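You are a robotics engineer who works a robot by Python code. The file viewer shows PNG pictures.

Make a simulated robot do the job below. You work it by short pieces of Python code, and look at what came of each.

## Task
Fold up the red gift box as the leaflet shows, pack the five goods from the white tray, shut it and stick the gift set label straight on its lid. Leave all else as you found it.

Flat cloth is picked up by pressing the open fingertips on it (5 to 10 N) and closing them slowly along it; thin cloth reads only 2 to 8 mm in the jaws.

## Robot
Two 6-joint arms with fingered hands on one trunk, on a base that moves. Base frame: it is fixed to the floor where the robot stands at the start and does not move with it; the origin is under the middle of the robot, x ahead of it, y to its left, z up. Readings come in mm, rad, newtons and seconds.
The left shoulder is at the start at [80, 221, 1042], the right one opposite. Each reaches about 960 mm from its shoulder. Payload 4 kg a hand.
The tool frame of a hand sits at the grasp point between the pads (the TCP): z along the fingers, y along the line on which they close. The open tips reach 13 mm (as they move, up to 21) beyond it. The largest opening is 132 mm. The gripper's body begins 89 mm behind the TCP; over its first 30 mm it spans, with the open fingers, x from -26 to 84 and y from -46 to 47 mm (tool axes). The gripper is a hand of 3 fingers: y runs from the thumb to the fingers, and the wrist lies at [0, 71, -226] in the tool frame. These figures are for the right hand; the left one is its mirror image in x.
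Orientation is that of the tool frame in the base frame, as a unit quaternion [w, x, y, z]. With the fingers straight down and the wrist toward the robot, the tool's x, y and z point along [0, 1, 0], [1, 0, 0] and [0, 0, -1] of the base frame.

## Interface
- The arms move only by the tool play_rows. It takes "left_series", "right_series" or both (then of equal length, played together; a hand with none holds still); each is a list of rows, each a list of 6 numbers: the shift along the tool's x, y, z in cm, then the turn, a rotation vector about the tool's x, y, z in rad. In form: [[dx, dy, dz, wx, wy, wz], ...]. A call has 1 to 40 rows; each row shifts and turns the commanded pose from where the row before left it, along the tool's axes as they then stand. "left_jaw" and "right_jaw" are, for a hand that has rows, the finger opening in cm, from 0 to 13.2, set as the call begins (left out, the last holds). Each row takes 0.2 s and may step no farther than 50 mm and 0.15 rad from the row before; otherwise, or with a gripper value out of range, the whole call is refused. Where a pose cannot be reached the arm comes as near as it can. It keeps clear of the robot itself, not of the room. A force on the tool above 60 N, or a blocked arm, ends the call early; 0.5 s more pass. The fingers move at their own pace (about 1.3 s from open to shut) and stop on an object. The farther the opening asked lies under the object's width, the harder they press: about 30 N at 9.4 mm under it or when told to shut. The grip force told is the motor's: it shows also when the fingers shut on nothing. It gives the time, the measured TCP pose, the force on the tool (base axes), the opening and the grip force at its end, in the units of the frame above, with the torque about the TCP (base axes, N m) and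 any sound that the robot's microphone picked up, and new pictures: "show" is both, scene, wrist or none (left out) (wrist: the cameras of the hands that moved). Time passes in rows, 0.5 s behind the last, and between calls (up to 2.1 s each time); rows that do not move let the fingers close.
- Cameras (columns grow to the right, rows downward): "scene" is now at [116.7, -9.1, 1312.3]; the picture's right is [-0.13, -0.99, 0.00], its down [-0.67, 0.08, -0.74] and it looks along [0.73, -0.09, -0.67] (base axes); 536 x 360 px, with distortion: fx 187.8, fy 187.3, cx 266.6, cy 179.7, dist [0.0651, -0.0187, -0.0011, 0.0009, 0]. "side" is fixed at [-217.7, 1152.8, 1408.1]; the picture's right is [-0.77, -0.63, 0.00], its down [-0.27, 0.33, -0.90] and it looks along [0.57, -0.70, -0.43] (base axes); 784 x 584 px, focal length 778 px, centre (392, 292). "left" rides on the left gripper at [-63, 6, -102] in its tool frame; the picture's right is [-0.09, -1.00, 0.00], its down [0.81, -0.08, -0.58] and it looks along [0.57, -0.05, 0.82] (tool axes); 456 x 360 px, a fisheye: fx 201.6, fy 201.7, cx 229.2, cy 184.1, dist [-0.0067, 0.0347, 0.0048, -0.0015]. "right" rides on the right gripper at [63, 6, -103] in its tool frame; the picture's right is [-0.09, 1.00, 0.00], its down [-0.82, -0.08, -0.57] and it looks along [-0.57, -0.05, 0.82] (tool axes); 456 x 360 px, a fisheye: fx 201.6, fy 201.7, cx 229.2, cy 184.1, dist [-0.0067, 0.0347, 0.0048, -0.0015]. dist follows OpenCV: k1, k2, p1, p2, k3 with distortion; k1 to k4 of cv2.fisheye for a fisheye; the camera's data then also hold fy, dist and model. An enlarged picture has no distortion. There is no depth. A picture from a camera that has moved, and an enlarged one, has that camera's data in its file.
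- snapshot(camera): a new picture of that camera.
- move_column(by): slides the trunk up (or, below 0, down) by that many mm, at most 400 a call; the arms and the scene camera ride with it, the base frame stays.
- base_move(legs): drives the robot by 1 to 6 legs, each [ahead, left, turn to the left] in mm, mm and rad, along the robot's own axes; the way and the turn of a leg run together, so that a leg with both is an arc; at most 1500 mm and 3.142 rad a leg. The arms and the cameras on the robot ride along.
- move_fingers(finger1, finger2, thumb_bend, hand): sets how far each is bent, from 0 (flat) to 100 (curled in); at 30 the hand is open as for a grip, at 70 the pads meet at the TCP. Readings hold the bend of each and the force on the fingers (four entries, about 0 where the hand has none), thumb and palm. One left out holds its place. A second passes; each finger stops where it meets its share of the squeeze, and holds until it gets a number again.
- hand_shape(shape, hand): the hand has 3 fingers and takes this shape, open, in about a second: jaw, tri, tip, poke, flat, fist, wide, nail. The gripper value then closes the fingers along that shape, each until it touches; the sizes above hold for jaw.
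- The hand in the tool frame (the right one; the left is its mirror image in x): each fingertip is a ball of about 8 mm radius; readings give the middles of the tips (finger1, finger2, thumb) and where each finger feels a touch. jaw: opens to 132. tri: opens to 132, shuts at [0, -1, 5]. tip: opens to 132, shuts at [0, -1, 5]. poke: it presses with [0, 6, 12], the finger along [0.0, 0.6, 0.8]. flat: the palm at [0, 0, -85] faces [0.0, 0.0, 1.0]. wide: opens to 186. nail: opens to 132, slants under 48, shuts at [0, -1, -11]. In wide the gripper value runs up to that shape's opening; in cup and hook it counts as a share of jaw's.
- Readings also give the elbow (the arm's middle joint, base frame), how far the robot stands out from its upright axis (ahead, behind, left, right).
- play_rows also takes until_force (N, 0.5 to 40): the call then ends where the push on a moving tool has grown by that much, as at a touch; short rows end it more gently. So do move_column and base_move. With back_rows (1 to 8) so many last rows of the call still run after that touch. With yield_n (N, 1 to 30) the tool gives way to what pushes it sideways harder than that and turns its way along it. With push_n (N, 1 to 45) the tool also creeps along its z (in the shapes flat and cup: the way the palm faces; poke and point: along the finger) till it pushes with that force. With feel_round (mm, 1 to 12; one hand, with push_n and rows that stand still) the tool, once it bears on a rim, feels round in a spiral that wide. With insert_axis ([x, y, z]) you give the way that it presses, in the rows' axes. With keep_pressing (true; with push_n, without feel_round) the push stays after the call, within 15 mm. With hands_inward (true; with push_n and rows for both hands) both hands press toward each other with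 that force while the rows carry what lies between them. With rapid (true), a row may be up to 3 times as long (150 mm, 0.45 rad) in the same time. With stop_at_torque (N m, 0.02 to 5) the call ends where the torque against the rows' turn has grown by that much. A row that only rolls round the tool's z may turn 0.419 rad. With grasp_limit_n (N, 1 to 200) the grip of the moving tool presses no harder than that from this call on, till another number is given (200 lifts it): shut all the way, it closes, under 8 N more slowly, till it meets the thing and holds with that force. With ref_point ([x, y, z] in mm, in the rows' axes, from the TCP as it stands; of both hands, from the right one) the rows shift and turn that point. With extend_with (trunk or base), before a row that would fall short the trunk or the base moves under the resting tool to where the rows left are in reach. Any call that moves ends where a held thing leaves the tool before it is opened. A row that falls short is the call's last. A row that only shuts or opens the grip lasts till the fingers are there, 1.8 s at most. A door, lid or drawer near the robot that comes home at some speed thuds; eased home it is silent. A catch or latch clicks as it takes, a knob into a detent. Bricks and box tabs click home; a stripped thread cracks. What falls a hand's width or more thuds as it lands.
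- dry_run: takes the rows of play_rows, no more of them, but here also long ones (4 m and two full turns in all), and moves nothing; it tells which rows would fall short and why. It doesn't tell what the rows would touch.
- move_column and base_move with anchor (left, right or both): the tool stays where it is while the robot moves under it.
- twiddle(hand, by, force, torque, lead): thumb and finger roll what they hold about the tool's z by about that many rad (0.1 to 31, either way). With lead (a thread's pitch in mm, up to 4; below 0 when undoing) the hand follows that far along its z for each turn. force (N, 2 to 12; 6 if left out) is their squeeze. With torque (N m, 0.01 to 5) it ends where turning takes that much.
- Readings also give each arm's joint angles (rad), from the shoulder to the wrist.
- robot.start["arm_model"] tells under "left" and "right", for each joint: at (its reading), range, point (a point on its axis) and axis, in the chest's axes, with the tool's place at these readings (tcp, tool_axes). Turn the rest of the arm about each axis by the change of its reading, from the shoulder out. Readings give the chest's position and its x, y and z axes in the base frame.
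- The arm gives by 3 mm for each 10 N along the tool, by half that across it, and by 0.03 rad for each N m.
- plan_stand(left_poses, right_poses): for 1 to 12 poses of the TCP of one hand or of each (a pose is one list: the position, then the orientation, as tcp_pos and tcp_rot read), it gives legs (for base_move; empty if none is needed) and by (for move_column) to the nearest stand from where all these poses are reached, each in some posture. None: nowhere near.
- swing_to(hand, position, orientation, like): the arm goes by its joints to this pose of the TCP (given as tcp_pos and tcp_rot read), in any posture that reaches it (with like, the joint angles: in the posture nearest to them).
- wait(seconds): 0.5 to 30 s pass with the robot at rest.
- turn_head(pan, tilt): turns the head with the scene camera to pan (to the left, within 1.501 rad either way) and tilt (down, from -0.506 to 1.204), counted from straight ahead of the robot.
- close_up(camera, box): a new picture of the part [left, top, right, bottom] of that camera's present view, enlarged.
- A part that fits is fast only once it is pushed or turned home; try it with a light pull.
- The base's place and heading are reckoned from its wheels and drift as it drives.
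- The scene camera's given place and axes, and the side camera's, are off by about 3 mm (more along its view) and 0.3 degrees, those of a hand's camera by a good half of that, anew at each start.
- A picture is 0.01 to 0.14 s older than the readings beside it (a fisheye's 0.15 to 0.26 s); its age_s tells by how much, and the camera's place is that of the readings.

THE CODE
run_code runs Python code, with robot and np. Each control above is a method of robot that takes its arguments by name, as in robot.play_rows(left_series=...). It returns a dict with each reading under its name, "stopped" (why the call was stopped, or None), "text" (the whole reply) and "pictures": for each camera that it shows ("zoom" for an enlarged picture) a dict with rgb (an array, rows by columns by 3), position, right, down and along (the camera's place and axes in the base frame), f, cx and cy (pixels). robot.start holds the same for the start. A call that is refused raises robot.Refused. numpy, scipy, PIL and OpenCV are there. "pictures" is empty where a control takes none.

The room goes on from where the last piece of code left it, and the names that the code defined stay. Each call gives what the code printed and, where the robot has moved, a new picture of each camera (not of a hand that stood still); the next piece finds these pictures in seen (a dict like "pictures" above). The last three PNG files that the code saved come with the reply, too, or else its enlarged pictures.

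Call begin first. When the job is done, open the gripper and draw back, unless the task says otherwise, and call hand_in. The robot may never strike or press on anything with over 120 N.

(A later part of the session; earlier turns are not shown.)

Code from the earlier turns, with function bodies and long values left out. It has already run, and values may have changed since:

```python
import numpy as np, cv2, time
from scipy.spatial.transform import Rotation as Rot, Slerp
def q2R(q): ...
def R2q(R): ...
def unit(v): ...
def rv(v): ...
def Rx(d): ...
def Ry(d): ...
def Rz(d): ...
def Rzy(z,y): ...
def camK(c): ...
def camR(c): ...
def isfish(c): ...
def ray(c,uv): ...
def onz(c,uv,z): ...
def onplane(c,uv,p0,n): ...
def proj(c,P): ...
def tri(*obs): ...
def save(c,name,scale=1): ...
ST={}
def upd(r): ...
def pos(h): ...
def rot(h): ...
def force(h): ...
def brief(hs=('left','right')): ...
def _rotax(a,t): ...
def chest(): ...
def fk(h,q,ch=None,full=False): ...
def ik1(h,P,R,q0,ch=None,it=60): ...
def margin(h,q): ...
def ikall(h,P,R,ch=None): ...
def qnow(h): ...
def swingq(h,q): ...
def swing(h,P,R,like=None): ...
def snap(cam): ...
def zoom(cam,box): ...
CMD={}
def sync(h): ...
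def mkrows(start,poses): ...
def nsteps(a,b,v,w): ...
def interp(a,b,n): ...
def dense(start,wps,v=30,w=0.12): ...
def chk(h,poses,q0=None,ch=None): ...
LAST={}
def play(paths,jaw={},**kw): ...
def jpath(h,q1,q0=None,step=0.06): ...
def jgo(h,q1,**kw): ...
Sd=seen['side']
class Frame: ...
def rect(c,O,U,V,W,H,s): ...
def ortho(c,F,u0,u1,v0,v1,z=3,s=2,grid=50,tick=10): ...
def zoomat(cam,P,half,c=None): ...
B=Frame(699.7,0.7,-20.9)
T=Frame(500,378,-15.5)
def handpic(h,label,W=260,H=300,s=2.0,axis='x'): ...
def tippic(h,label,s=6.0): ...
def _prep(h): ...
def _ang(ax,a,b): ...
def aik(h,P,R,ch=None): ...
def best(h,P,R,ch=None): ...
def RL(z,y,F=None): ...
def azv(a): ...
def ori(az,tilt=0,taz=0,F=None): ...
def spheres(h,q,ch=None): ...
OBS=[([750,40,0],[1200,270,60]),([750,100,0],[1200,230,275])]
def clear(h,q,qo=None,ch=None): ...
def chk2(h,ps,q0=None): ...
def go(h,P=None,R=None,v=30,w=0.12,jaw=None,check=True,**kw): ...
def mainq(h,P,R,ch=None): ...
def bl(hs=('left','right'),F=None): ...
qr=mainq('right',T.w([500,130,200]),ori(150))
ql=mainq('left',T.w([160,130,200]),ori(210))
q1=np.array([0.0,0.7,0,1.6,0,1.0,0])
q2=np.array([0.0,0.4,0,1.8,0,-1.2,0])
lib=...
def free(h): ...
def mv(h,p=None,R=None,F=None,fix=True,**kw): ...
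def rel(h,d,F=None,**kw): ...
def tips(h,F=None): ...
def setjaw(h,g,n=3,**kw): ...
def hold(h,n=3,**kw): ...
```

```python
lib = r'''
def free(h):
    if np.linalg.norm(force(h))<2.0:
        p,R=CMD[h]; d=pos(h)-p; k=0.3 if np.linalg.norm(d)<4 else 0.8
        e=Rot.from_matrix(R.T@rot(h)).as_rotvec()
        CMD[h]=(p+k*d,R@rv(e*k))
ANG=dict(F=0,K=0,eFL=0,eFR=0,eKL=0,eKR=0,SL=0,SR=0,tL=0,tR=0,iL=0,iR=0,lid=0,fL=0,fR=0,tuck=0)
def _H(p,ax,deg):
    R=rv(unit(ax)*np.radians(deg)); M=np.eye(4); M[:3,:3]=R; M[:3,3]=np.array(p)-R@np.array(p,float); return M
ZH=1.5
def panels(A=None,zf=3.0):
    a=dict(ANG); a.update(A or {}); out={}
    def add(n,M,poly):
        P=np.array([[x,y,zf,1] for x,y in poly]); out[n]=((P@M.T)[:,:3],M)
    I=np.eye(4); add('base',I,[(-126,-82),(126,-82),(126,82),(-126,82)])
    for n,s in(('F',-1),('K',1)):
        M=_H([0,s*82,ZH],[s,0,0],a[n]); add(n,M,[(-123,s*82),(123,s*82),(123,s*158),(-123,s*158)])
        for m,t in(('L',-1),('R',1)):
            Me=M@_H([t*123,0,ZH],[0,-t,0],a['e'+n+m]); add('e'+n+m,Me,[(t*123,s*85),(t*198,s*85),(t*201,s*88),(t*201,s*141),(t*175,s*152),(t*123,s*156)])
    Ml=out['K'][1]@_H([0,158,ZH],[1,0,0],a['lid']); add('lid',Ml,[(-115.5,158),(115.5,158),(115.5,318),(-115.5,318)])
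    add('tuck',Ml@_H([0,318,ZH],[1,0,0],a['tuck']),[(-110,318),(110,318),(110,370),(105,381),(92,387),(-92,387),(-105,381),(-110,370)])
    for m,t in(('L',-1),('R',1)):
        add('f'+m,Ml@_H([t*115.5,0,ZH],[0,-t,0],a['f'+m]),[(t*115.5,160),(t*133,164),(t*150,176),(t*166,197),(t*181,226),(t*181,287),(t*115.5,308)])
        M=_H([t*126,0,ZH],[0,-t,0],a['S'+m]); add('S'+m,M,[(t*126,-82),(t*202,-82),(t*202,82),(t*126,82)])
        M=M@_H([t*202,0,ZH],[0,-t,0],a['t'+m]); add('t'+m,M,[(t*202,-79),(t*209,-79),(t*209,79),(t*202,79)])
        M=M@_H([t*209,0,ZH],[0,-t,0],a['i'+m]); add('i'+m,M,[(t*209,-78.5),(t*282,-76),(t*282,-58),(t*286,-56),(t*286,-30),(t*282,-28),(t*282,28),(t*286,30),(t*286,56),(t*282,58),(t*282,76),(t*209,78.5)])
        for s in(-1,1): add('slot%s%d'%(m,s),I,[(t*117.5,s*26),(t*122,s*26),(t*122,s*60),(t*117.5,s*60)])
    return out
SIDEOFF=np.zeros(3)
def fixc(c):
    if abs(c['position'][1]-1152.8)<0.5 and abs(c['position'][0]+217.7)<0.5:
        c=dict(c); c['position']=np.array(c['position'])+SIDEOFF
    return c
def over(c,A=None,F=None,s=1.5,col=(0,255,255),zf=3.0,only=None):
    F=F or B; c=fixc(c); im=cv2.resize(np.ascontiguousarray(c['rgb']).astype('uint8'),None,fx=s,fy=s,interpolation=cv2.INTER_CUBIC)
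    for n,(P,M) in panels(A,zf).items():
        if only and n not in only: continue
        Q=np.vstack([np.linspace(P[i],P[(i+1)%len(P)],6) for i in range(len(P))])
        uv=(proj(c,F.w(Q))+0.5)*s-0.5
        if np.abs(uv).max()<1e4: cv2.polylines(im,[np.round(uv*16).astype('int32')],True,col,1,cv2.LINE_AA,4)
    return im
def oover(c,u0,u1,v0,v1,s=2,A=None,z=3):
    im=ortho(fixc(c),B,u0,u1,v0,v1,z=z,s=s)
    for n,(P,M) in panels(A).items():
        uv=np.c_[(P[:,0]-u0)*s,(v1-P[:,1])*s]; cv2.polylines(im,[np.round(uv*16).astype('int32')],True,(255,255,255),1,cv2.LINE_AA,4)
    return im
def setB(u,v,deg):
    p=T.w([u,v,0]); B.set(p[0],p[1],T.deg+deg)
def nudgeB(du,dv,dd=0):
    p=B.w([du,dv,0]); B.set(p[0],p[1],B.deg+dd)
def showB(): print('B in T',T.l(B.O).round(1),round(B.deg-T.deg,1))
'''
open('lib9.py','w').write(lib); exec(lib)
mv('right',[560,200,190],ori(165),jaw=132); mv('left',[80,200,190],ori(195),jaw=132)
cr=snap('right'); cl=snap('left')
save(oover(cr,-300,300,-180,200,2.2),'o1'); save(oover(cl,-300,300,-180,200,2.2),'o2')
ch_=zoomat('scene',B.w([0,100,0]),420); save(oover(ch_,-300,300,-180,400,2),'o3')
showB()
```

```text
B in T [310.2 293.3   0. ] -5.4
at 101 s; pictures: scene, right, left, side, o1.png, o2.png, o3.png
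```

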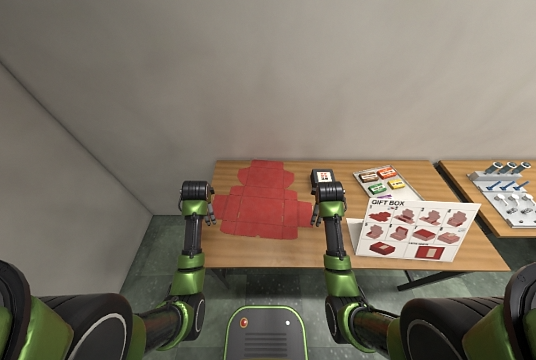

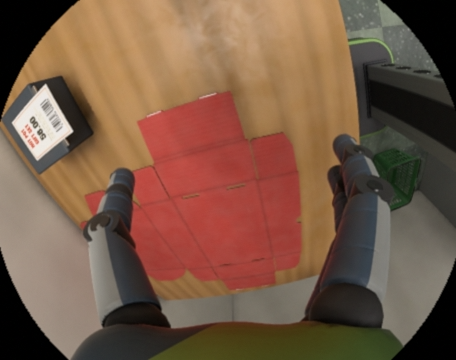

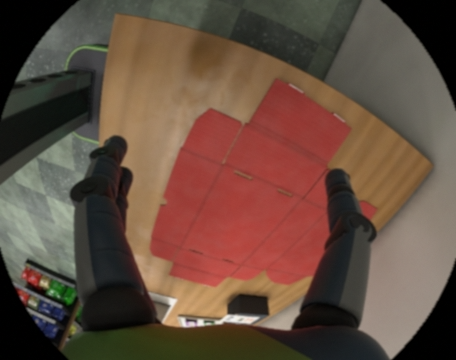

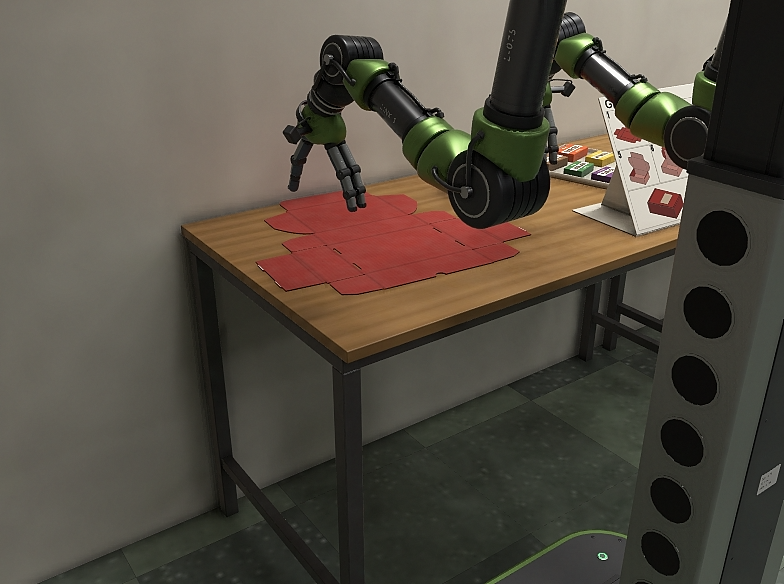

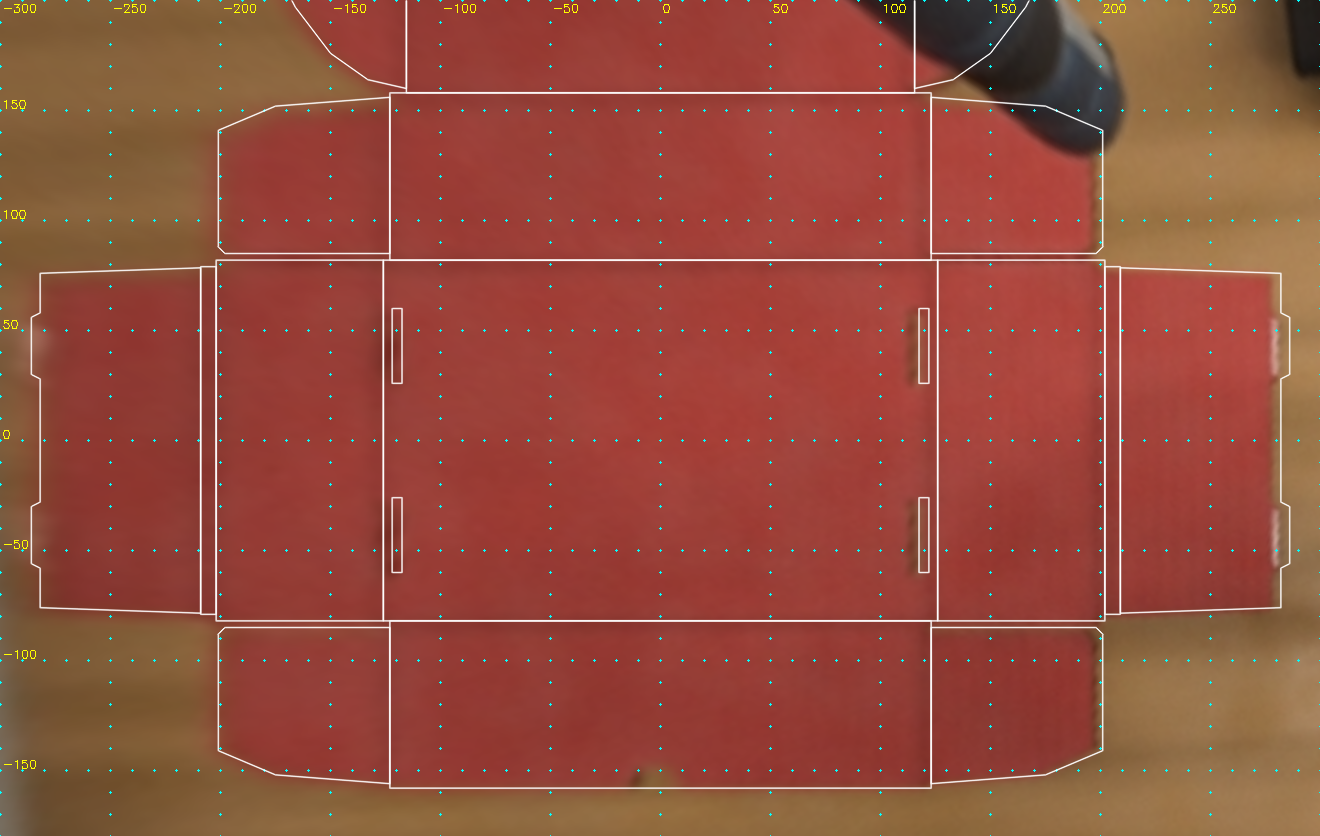

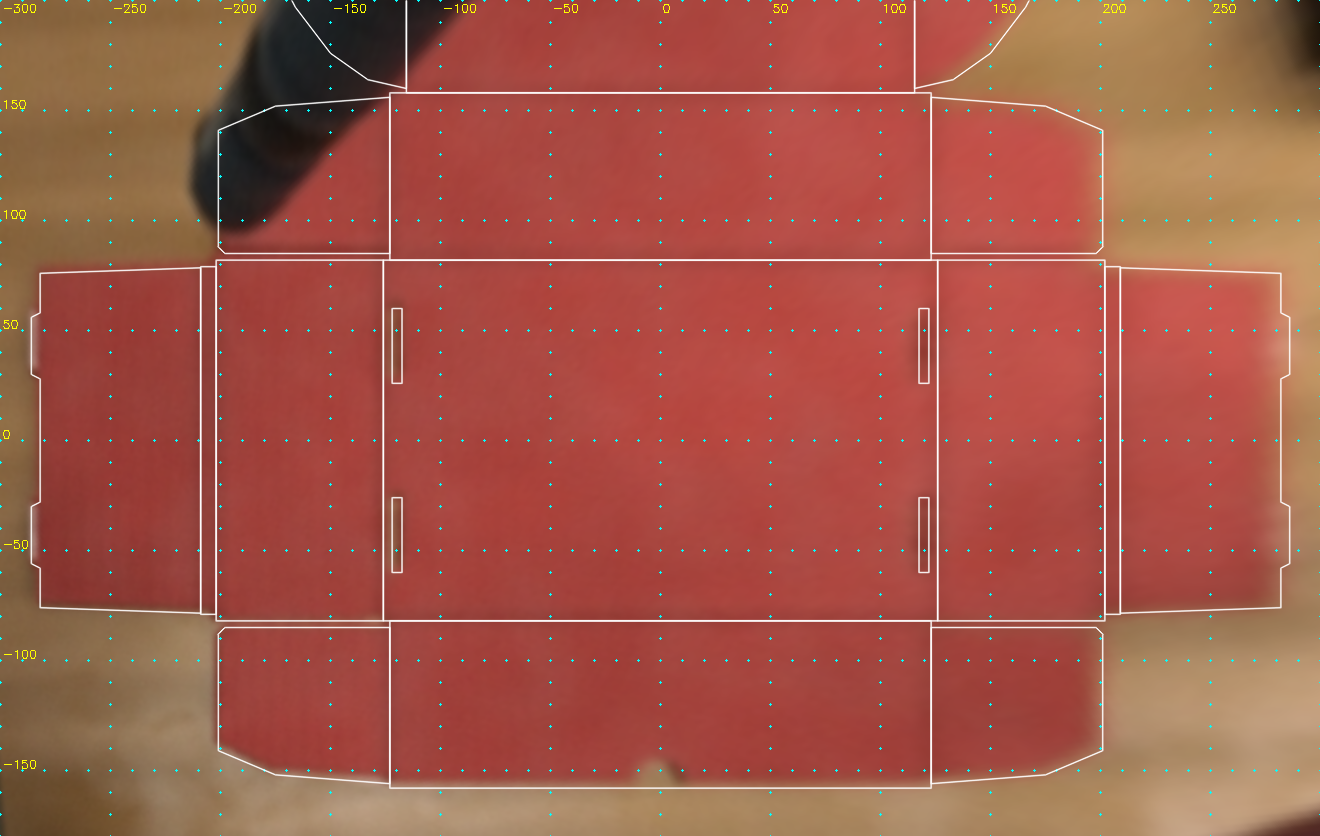

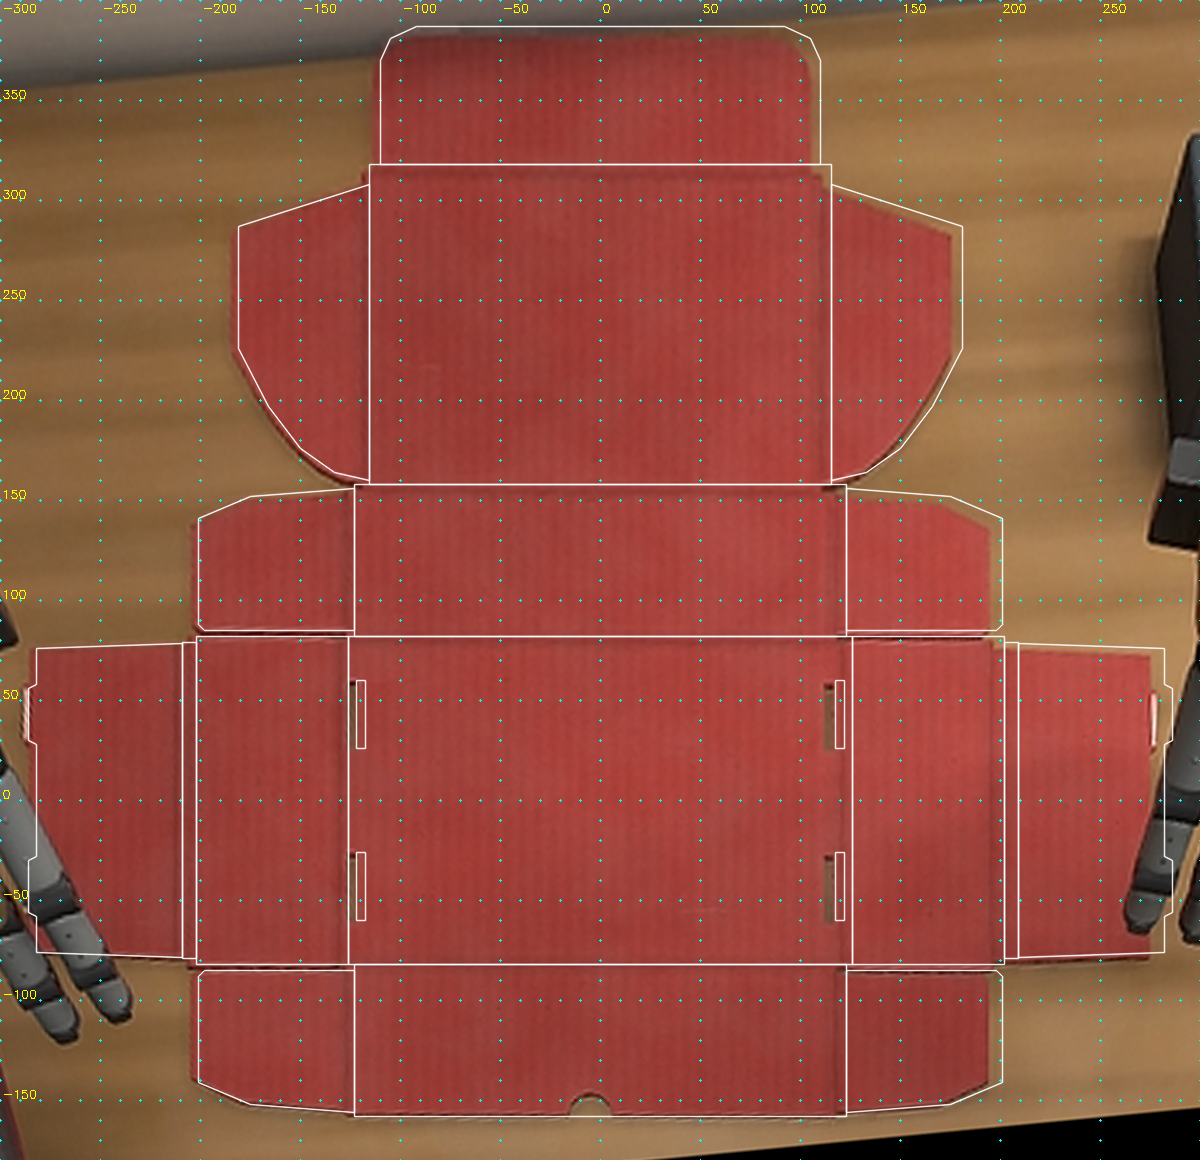

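```python
nudgeB(-3,-0.5); SIDEOFF=B.d([-2,-7.5,0]); showB()
mv('right',[600,100,200],ori(150))
mv('left',[0,20,60],ori(235,F=B),F=B); mv('left',[0,20,26],F=B)
rel('left',[0,0,-20],v=2,until_force=3); bl('left',B)
rel('left',[0,0,-3]); hold('left'); bl('left',B); print(tips('left',B))
```

```text
B in T [307.2 293.1   0. ] -5.4
Traceback (most recent call last):
  File "code24", line 4, in <module>
    rel('left',[0,0,-20],v=2,until_force=3); bl('left',B)
    ~~~^^^^^^^^^^^^^^^^^^^^^^^^^^^^^^^^^^^^
Exception: bad path {'e': 0.013, 'm': 0.1, 'jump': 0.11, 'arm': 186, 'room': 80, 'q': array([-0.44,  0.85,  0.  ,  0.13, -0.85, -0.96, -1.34])}
at 107 s; pictures: scene, right, left, side
```

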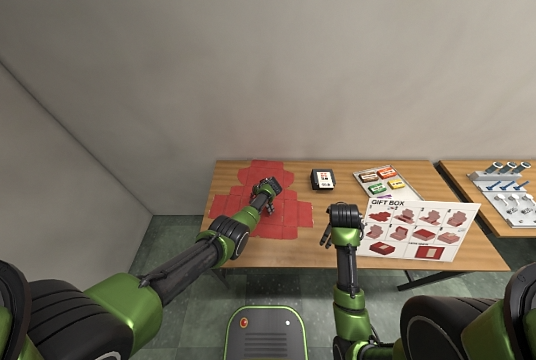

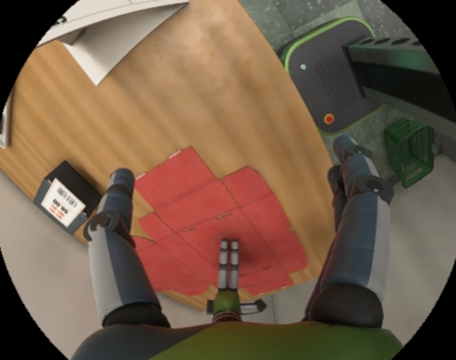

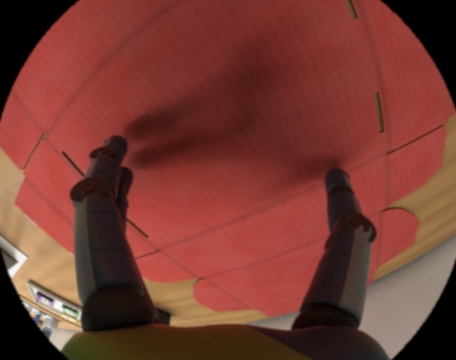

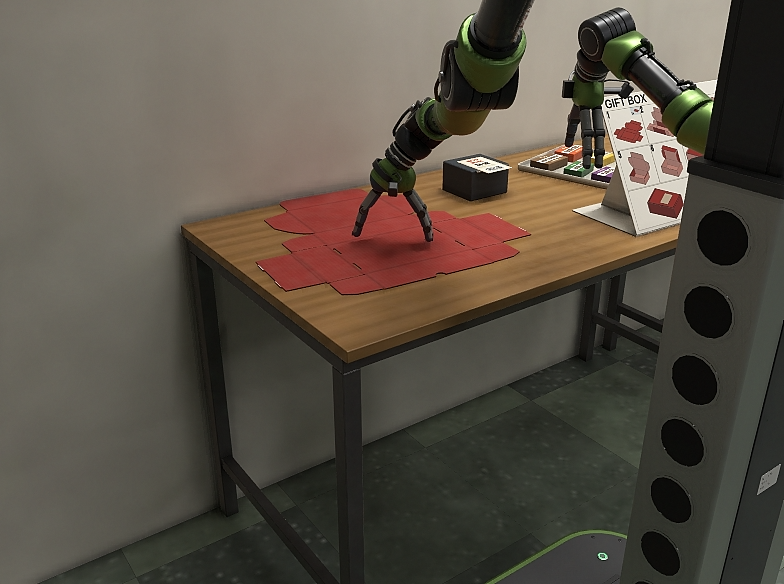

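```python
lib = r'''
def column(by):
    r=upd(robot.move_column(by=float(by))); sync('left'); sync('right'); 
    if r['stopped']: print(r['stopped'])
    return r
'''
open('lib10.py','w').write(lib); exec(lib)
mv('left',[0,-5,100],F=B); column(-50)
mv('left',[0,-5,26],F=B)
rel('left',[0,0,-14],v=2,until_force=3); bl('left',B)
rel('left',[0,0,-3]); hold('left'); bl('left',B); print(tips('left',B))
```

```text
stopped: stopped in row 7 (left hand): the force on the tool changed by as much as was asked; the commanded pose now lies on the row's line, as far along as the tool got
left p [-0.4 -5.4 15.6] cmd [-0.4 -5.4 15.6] z [ 0.    0.01 -1.  ] y [ 0.82 -0.58  0.  ] F [0.8 0.1 1.3] gap 132.0 gf 0.0 ff [0.3, 0.3, 0.0, 0.0, 0.5, 0.1] m 0.67
left p [-0.8 -4.5 14.6] cmd [-0.4 -5.4 12.6] z [ 0.01  0.   -1.  ] y [ 0.82 -0.58  0.  ] F [-1.1 -1.3  5.8] gap 131.6 gf 0.0 ff [2.4, 1.1, 0.0, 0.0, 2.3, 0.0] m 0.68
[[ 52.876 -57.134   9.777]
 [ 65.882 -37.553  10.424]
 [-61.629  39.515  10.049]]
at 114 s; pictures: scene, right, left, side
```

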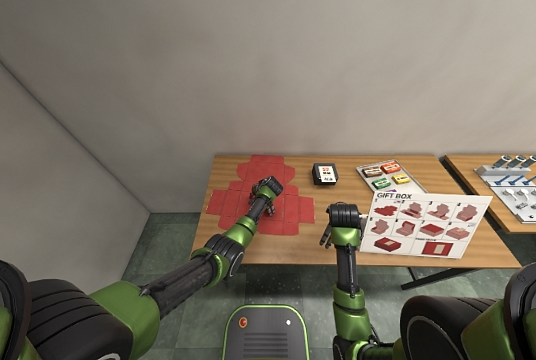

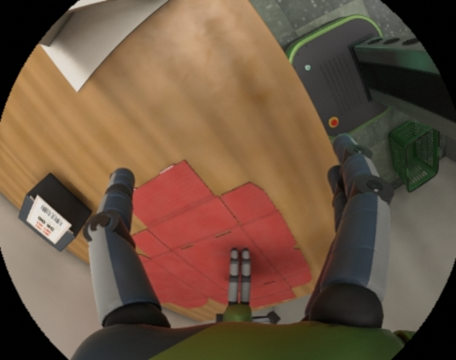

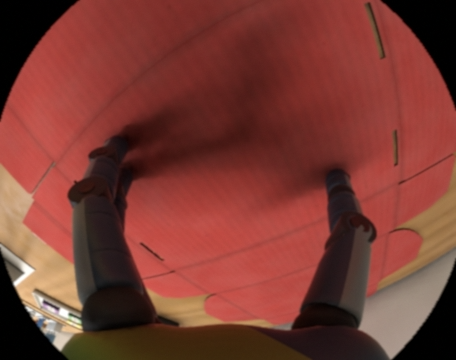

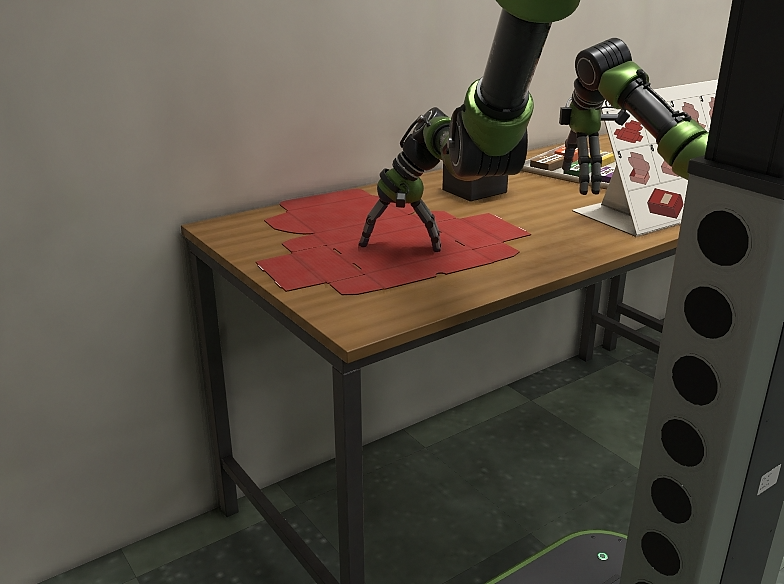

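```python
lib = r'''
def drag(h,u,v,deg,vv=12,w=0.04):
    """move the blank (pressed or held by h) to pose (u,v,deg) in T"""
    p,R=CMD[h]; pl=B.l(p); Rl=B.M.T@R; setB(u,v,deg)
    return go(h,B.w(pl),B.M@Rl,v=vv,w=w)
'''
open('lib11.py','w').write(lib); exec(lib)
drag('left',307,253,-5.4); hold('left'); bl('left',B)
save(over(zoomat('side',B.w([0,50,0]),350)),'v1')
```

```text
left p [ 0.4 -1.  14.2] cmd [-0.4 -5.4 12.6] z [ 0.01  0.01 -1.  ] y [ 0.82 -0.58  0.  ] F [-0.5  2.5  5.4] gap 131.2 gf 0.1 ff [2.4, 2.1, 0.1, 0.0, 1.7, 0.0] m 0.61
at 116 s; pictures: scene, left, side, v1.png
```

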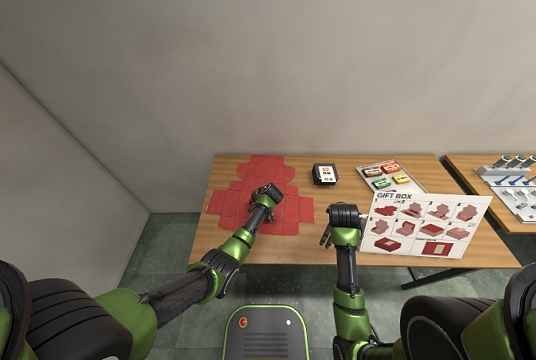

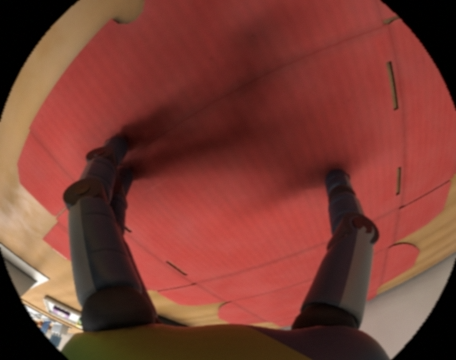

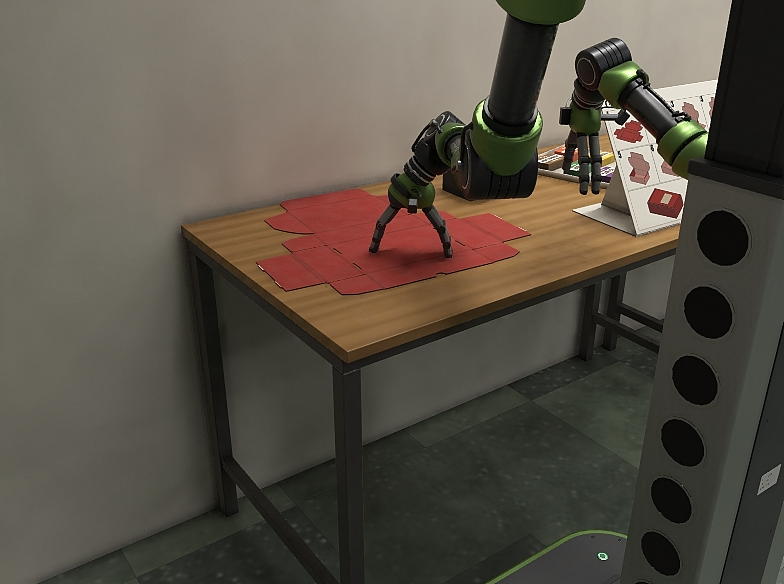

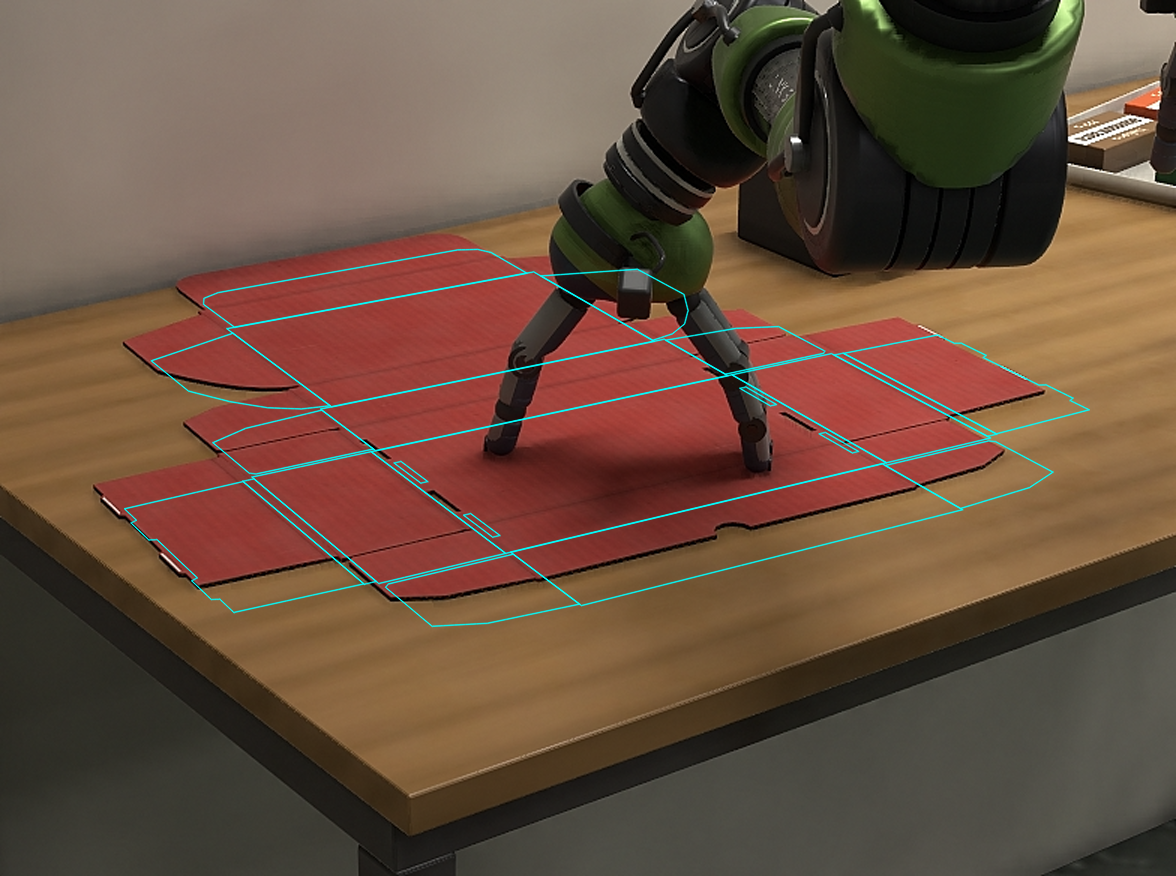

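```python
setB(307.2,293.1,-5.4)
rel('left',[0,0,25]); upd(robot.hand_shape(shape='wide',hand='left'))
mv('left',[0,0,25],ori(250,F=B),F=B); print(tips('left',B))
rel('left',[0,0,-28],v=2,until_force=3); bl('left',B)
rel('left',[0,0,-3]); hold('left'); bl('left',B); print(tips('left',B))
drag('left',307,263,-5.4,vv=5); hold('left'); bl('left',B)
save(over(zoomat('side',B.w([0,50,0]),350),s=1),'v1')
```

```text
[[ 94.    -46.273  35.689]
 [102.876 -23.857  37.052]
 [-93.869  33.317  38.378]]
left p [ 1.7  1.2 -1.8] cmd [ 0.  0. -3.] z [ 0.  0. -1.] y [ 0.94 -0.34  0.  ] F [-0.2  0.   1.2] gap 185.3 gf 0.1 ff [0.8, 0.4, 0.0, 0.0, 0.5, 0.0] m 0.61
left p [ 2.4  1.8 -4.2] cmd [ 0.  0. -6.] z [ 0.  0. -1.] y [ 0.94 -0.34  0.  ] F [-0.2 -0.4  5.3] gap 186.0 gf 0.0 ff [0.7, 1.2, 0.0, 0.0, 2.6, 0.0] m 0.62
[[ 95.157 -44.175   9.085]
 [103.011 -22.239   9.401]
 [-94.423  36.566   9.607]]
left p [ 1.6  0.9 -4.3] cmd [ 0.  0. -6.] z [ 0.  0. -1.] y [ 0.94 -0.34  0.  ] F [1.  0.9 4.6] gap 185.4 gf 0.0 ff [0.9, 1.6, 0.1, 0.0, 1.7, 0.1] m 0.53
at 127 s; pictures: scene, left, side, v1.png
```

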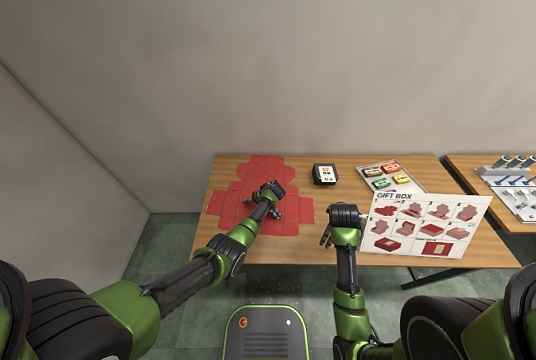

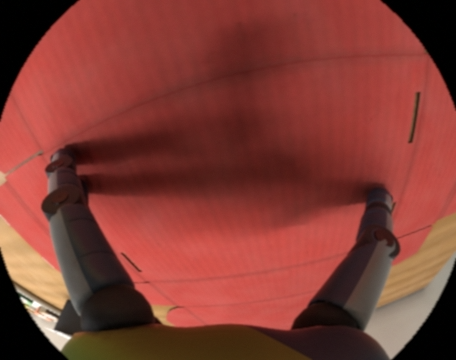

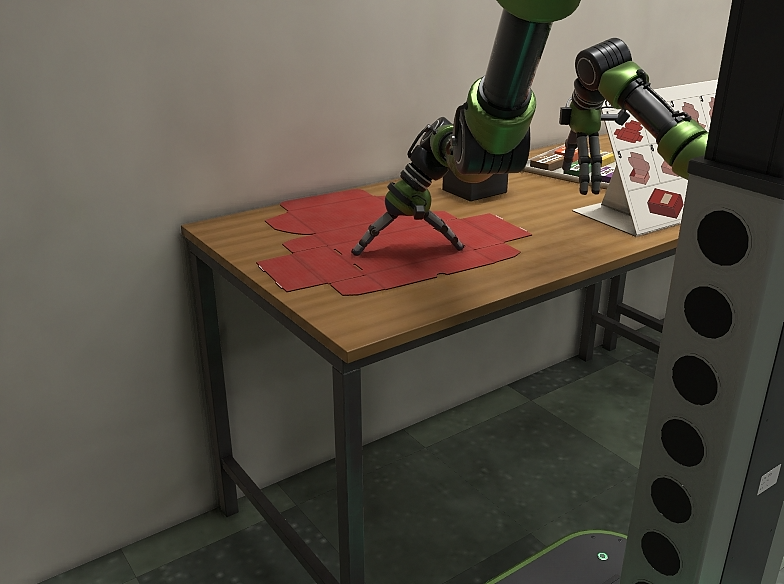

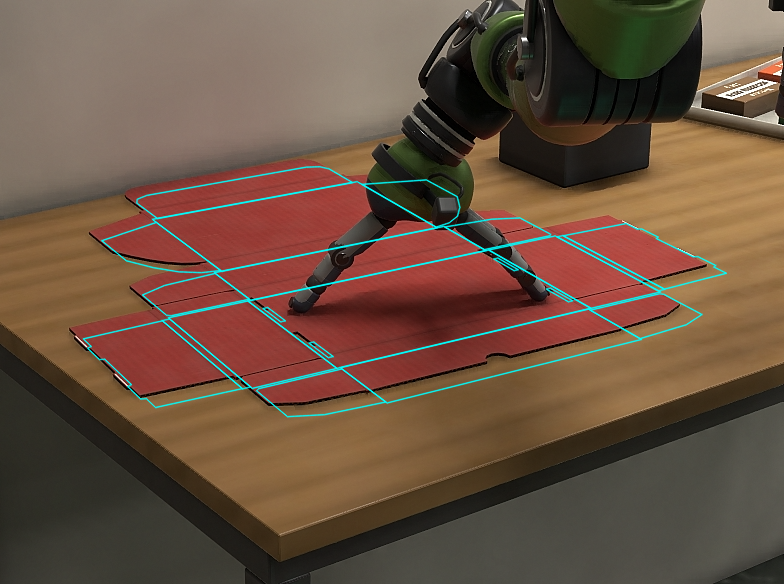

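```python
setB(307.2,292,-5.4)
rel('left',[0,0,60]); upd(robot.hand_shape(shape='jaw',hand='left'))
cz=dict(Sd); cz.update(f=1848.3,cx=384.9,cy=415.5); cz=fixc(cz)
pr=onz(cz,np.array([(505,171),(574,200),(659,179)]),800); print('printer T',T.l(pr).round(),'B',B.l(pr).round())
top=onplane(cz,(575,130),pr[1],T.V); print(T.l(top))
lab=onz(cz,np.array([(540,104),(596,93),(670,120),(610,134)]),top[2]+2); print(T.l(lab).round())
def tcp_for(pt,R,off): return np.array(pt,float)-R@np.array(off,float)
for h,s in(('left',-1),('right',1)):
    for az in(180+s*-20,180+s*-10):
      for tl in(25,35):
        R=ori(az,tl,0,B); P=tcp_for(B.w([s*240,100,8]),R,[0,73.5,5]); q=mainq(h,P,R) if aik(h,P,R) else None
        P2=P-T.V*200; q2=mainq(h,P2,R)
        print(h,az,tl,q,q2)
```

```text
printer T [[625. 547.   0.]
 [623. 433.   0.]
 [739. 433.   0.]] B [[292. 283.   0.]
 [301. 170.   0.]
 [417. 181.   0.]]
[620.025 433.17   73.362]
[[646. 519.  75.]
 [721. 517.  75.]
 [716. 399.  75.]
 [635. 398.  75.]]
left 200 25 [ 0.085  0.644  0.     0.653 -0.32  -0.193 -2.634] [ 0.13  -0.013  0.     1.606 -0.042 -0.478 -2.931]
left 200 35 [ 0.096  0.511  0.     0.822 -0.662 -0.063 -2.262] [ 0.153 -0.098  0.     1.638  0.064 -0.255 -3.001]
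left 190 25 [ 0.084  0.644  0.     0.653  0.291 -0.176  2.914] [ 0.129 -0.013  0.     1.606  0.2   -0.474  3.003]
left 190 35 [ 0.095  0.511  0.     0.823  1.15  -0.08   2.078] [ 0.151 -0.098  0.     1.638  0.49  -0.27   2.737]
right 160 25 [-0.02   0.435  0.     1.009 -0.77  -0.476 -2.106] [-0.032 -0.143  0.     1.742 -0.619 -0.603 -2.28 ]
right 160 35 [-0.028  0.332  0.     1.107 -1.122 -0.379 -1.741] [-0.047 -0.229  0.     1.762 -0.957 -0.443 -1.92 ]
right 170 25 [-0.021  0.435  0.     1.008 -0.603 -0.389 -2.391] [-0.034 -0.143  0.     1.742 -0.465 -0.529 -2.544]
right 170 35 [-0.029  0.332  0.     1.107 -1.025 -0.272 -1.967] [-0.049 -0.229  0.     1.762 -0.824 -0.345 -2.176]
at 129 s; pictures: scene, left, side
```

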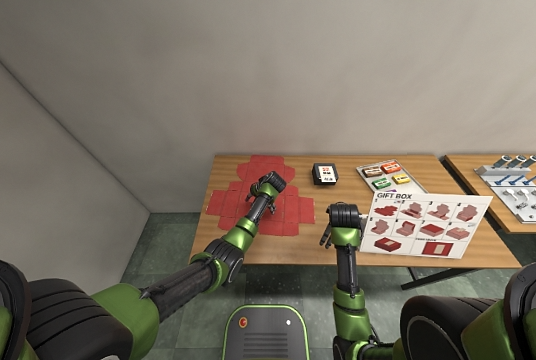

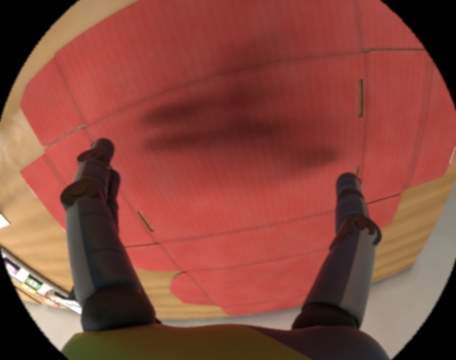

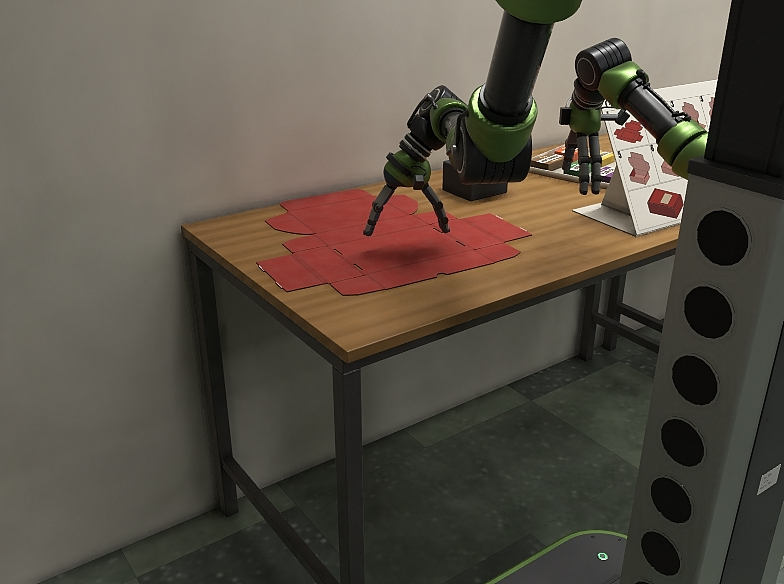

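```python
lib = r'''
OBS[:]=[([750,40,0],[1200,270,60]),([750,100,0],[1200,230,275]),([620,395,0],[742,550,78])]
def fingers(h,f1,f2,th,wait=1.0):
    r=upd(robot.move_fingers(finger1=f1,finger2=f2,thumb_bend=th,hand=h))
    if wait: r=upd(robot.wait(seconds=wait))
    return r
def thumb(h): return np.array(ST[h+'_fingertips'][2],float)
def fing(h): return np.mean(np.array(ST[h+'_fingertips'][:2],float),0)
def at(pt,R,off,F=None): return ((F or T).w(pt)-R@np.array(off,float),R)
def mvp(h,wps,off,F=None,fr=True,**kw):
    """waypoints [(local point, R)] for the tool point off"""
    if fr: free(h)
    L=[]; Rl=CMD[h][1]; a=(CMD[h][0]+Rl@np.array(off,float),Rl)
    W=[]
    for p,R in wps:
        R=Rl if R is None else R; Rl=R; W.append(((F or T).w(p),R))
    ps=[(p-R@np.array(off,float),R) for p,R in dense(a,W,kw.pop('v',28),kw.pop('w',0.1))]
    c=chk2(h,ps)
    if kw.pop('dry',False): return c
    if kw.pop('check',True) and(c['e']>0.01 or c['jump']>0.6 or c['arm']<0 or c['room']<0): raise Exception('bad path %s'%c)
    j=kw.pop('jaw',None)
    return play({h:ps},{} if j is None else {h:j},**kw)
'''
open('lib12.py','w').write(lib); exec(lib)
for h,s in(('left',-1),('right',1)):
    fingers(h,100,100,30); print(ST[h+'_fingertips'])
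    R=ori(180-s*30,0,0,B); off=thumb(h)
    mvp(h,[([s*245,100,90],R),([s*245,100,22],R)],off,B)
    rel(h,[0,0,-22],v=2,until_force=2.5); print(tips(h,B)[2]); rel(h,[0,0,-0.5]); hold(h); bl(h,B)
save(over(zoomat('side',B.w([0,50,0]),350),s=1),'v1')
```

```text
[[-12.3, -22.0, -23.1], [12.0, -21.6, -24.4], [0.3, -74.8, 4.0]]
stopped: stopped in row 10 (left hand): the force on the tool changed by as much as was asked; the commanded pose now lies on the row's line, as far along as the tool got
[-245.891  103.047    6.442]
left p [-208.2   37.6   11.3] cmd [-208.2   37.8   10.8] z [-0.  0. -1.] y [ 0.5  -0.87 -0.01] F [0.  0.1 2.6] gap 58.3 gf 1.5 ff [0.0, 0.0, 0.1, 0.0, 2.3, 0.0] m 0.47
[[12.1, -22.1, -23.7], [-11.8, -20.7, -22.9], [-0.1, -73.9, 4.0]]
stopped: stopped in row 10 (right hand): the force on the tool changed by as much as was asked; the commanded pose now lies on the row's line, as far along as the tool got
[245.391 100.796   7.125]
right p [206.8  35.7  11.7] cmd [208.3  37.1  10.4] z [ 0.    0.01 -1.  ] y [-0.5  -0.86 -0.01] F [-0.  -0.1  3. ] gap 59.2 gf 1.6 ff [0.0, 0.1, 0.0, 0.0, 3.1, 0.1] m 0.79
at 148 s; pictures: scene, right, left, side, v1.png
```

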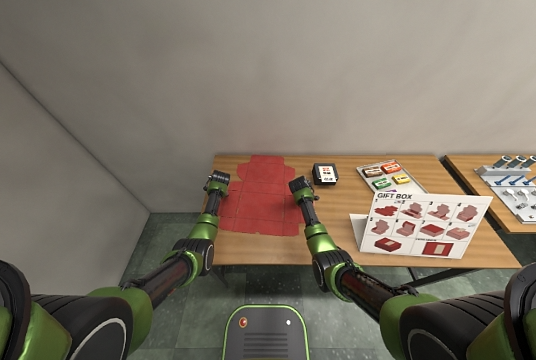

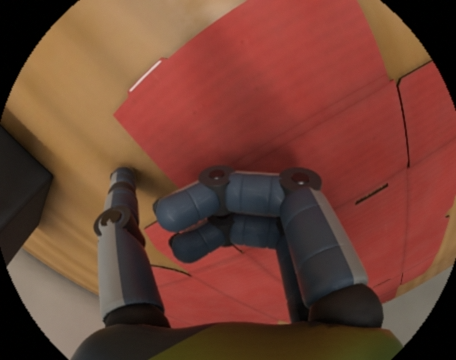

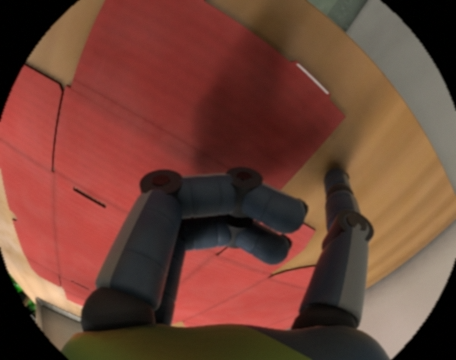

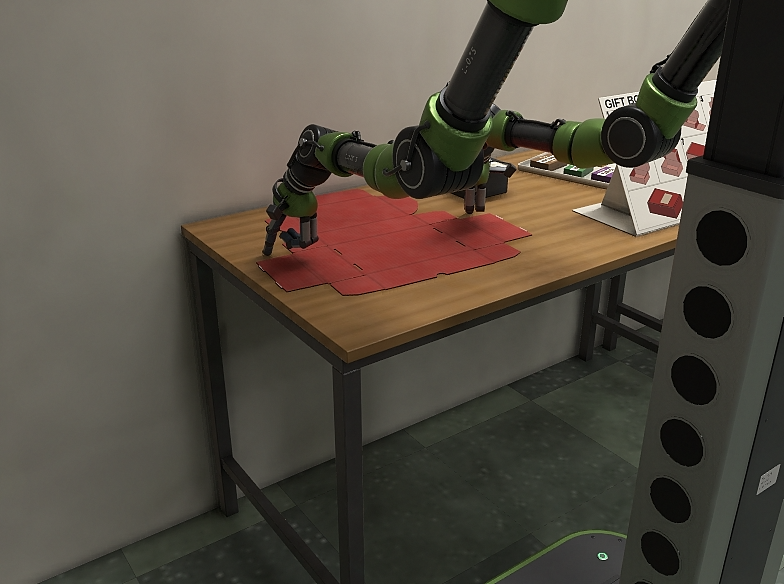

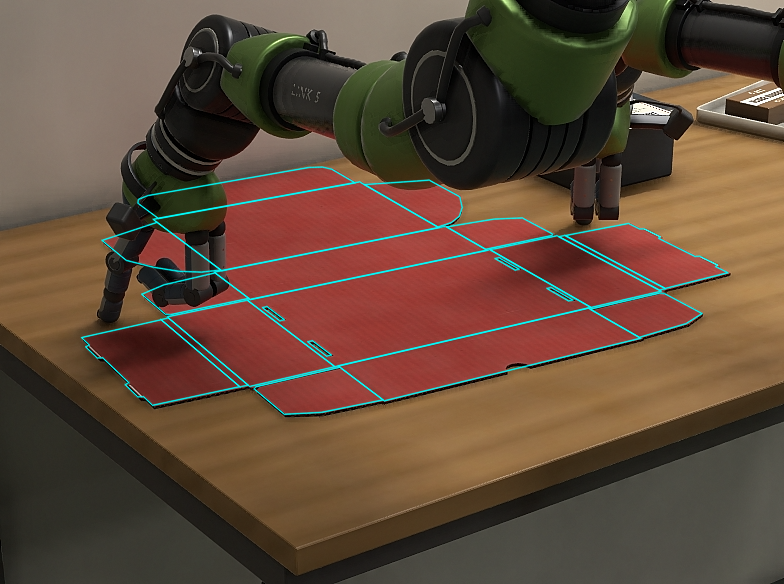

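```python
lib = r'''
def go2(wl,wr,v=20,w=0.08,jaw={},check=True,**kw):
    """two hands, synchronous waypoint lists of equal length"""
    a={'left':CMD['left'],'right':CMD['right']}; ps={'left':[],'right':[]}
    for l,r in zip(wl,wr):
        b={'left':l,'right':r}; n=max(nsteps(a[h],b[h],v,w) for h in b)
        for h in b: ps[h]+=interp(a[h],b[h],n)
        a=b
    if check:
        el,ml,jl,ql=chk('left',ps['left']); er,mr,jr,qr=chk('right',ps['right'])
        c=np.array([np.r_[clear('left',x,y),clear('right',y,x)] for x,y in zip(ql,qr)]).min(0)
        if max(el,er)>0.01 or max(jl,jr)>0.6 or c.min()<0: raise Exception('bad path %s'%str((el,er,jl,jr,c,ql[-1],qr[-1])))
    return play(ps,jaw,**kw)
def drag2(u,v,deg,vv=10,**kw):
    L={h:(B.l(CMD[h][0]),B.M.T@CMD[h][1]) for h in CMD}; old=(B.O.copy(),B.deg); setB(u,v,deg)
    try: return go2([(B.w(L['left'][0]),B.M@L['left'][1])],[(B.w(L['right'][0]),B.M@L['right'][1])],v=vv,**kw)
    except Exception: B.set(old[0][0],old[0][1],old[1]); raise
def sideview(c=[0,30,30],half=330,A=None,s=1,name='v1',F=None,ov=True):
    z=zoomat('side',(F or B).w(c),half); LAST['side']=z; save(over(z,A,s=s) if ov else z,name); return z
def headview(c=[0,30,30],half=330,A=None,s=1.5,name='v2',F=None,ov=True):
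    z=zoomat('scene',(F or B).w(c),half); LAST['head']=z
    if ov: save(over(z,A,s=s),name)
    else: save(z,name,s)
    return z
'''
open('lib13.py','w').write(lib); exec(lib)
go2([(CMD['left'][0]+B.d([0,-19,0]),CMD['left'][1])],[(CMD['right'][0]+B.d([0,-18,0]),CMD['right'][1])],v=5)
drag2(305,252,-4,vv=6); hold('left'); bl(F=B); sideview()
```

```text
left p [-207.5   17.1   11.8] cmd [-208.2   18.8   10.8] z [-0.    0.01 -1.  ] y [ 0.5  -0.87 -0.01] F [-0.2  0.5  2.1] gap 58.4 gf 1.0 ff [0.0, 0.0, 0.0, 0.0, 2.3, 0.1] m 0.46
right p [210.3  19.2  10.4] cmd [208.3  19.1  10.4] z [ 0.    0.01 -1.  ] y [-0.5  -0.86 -0.01] F [0.1 1.  3. ] gap 58.6 gf 1.8 ff [0.0, 0.0, 0.1, 0.0, 3.3, 0.0] m 0.76
at 152 s; pictures: scene, right, left, side, v1.png
```

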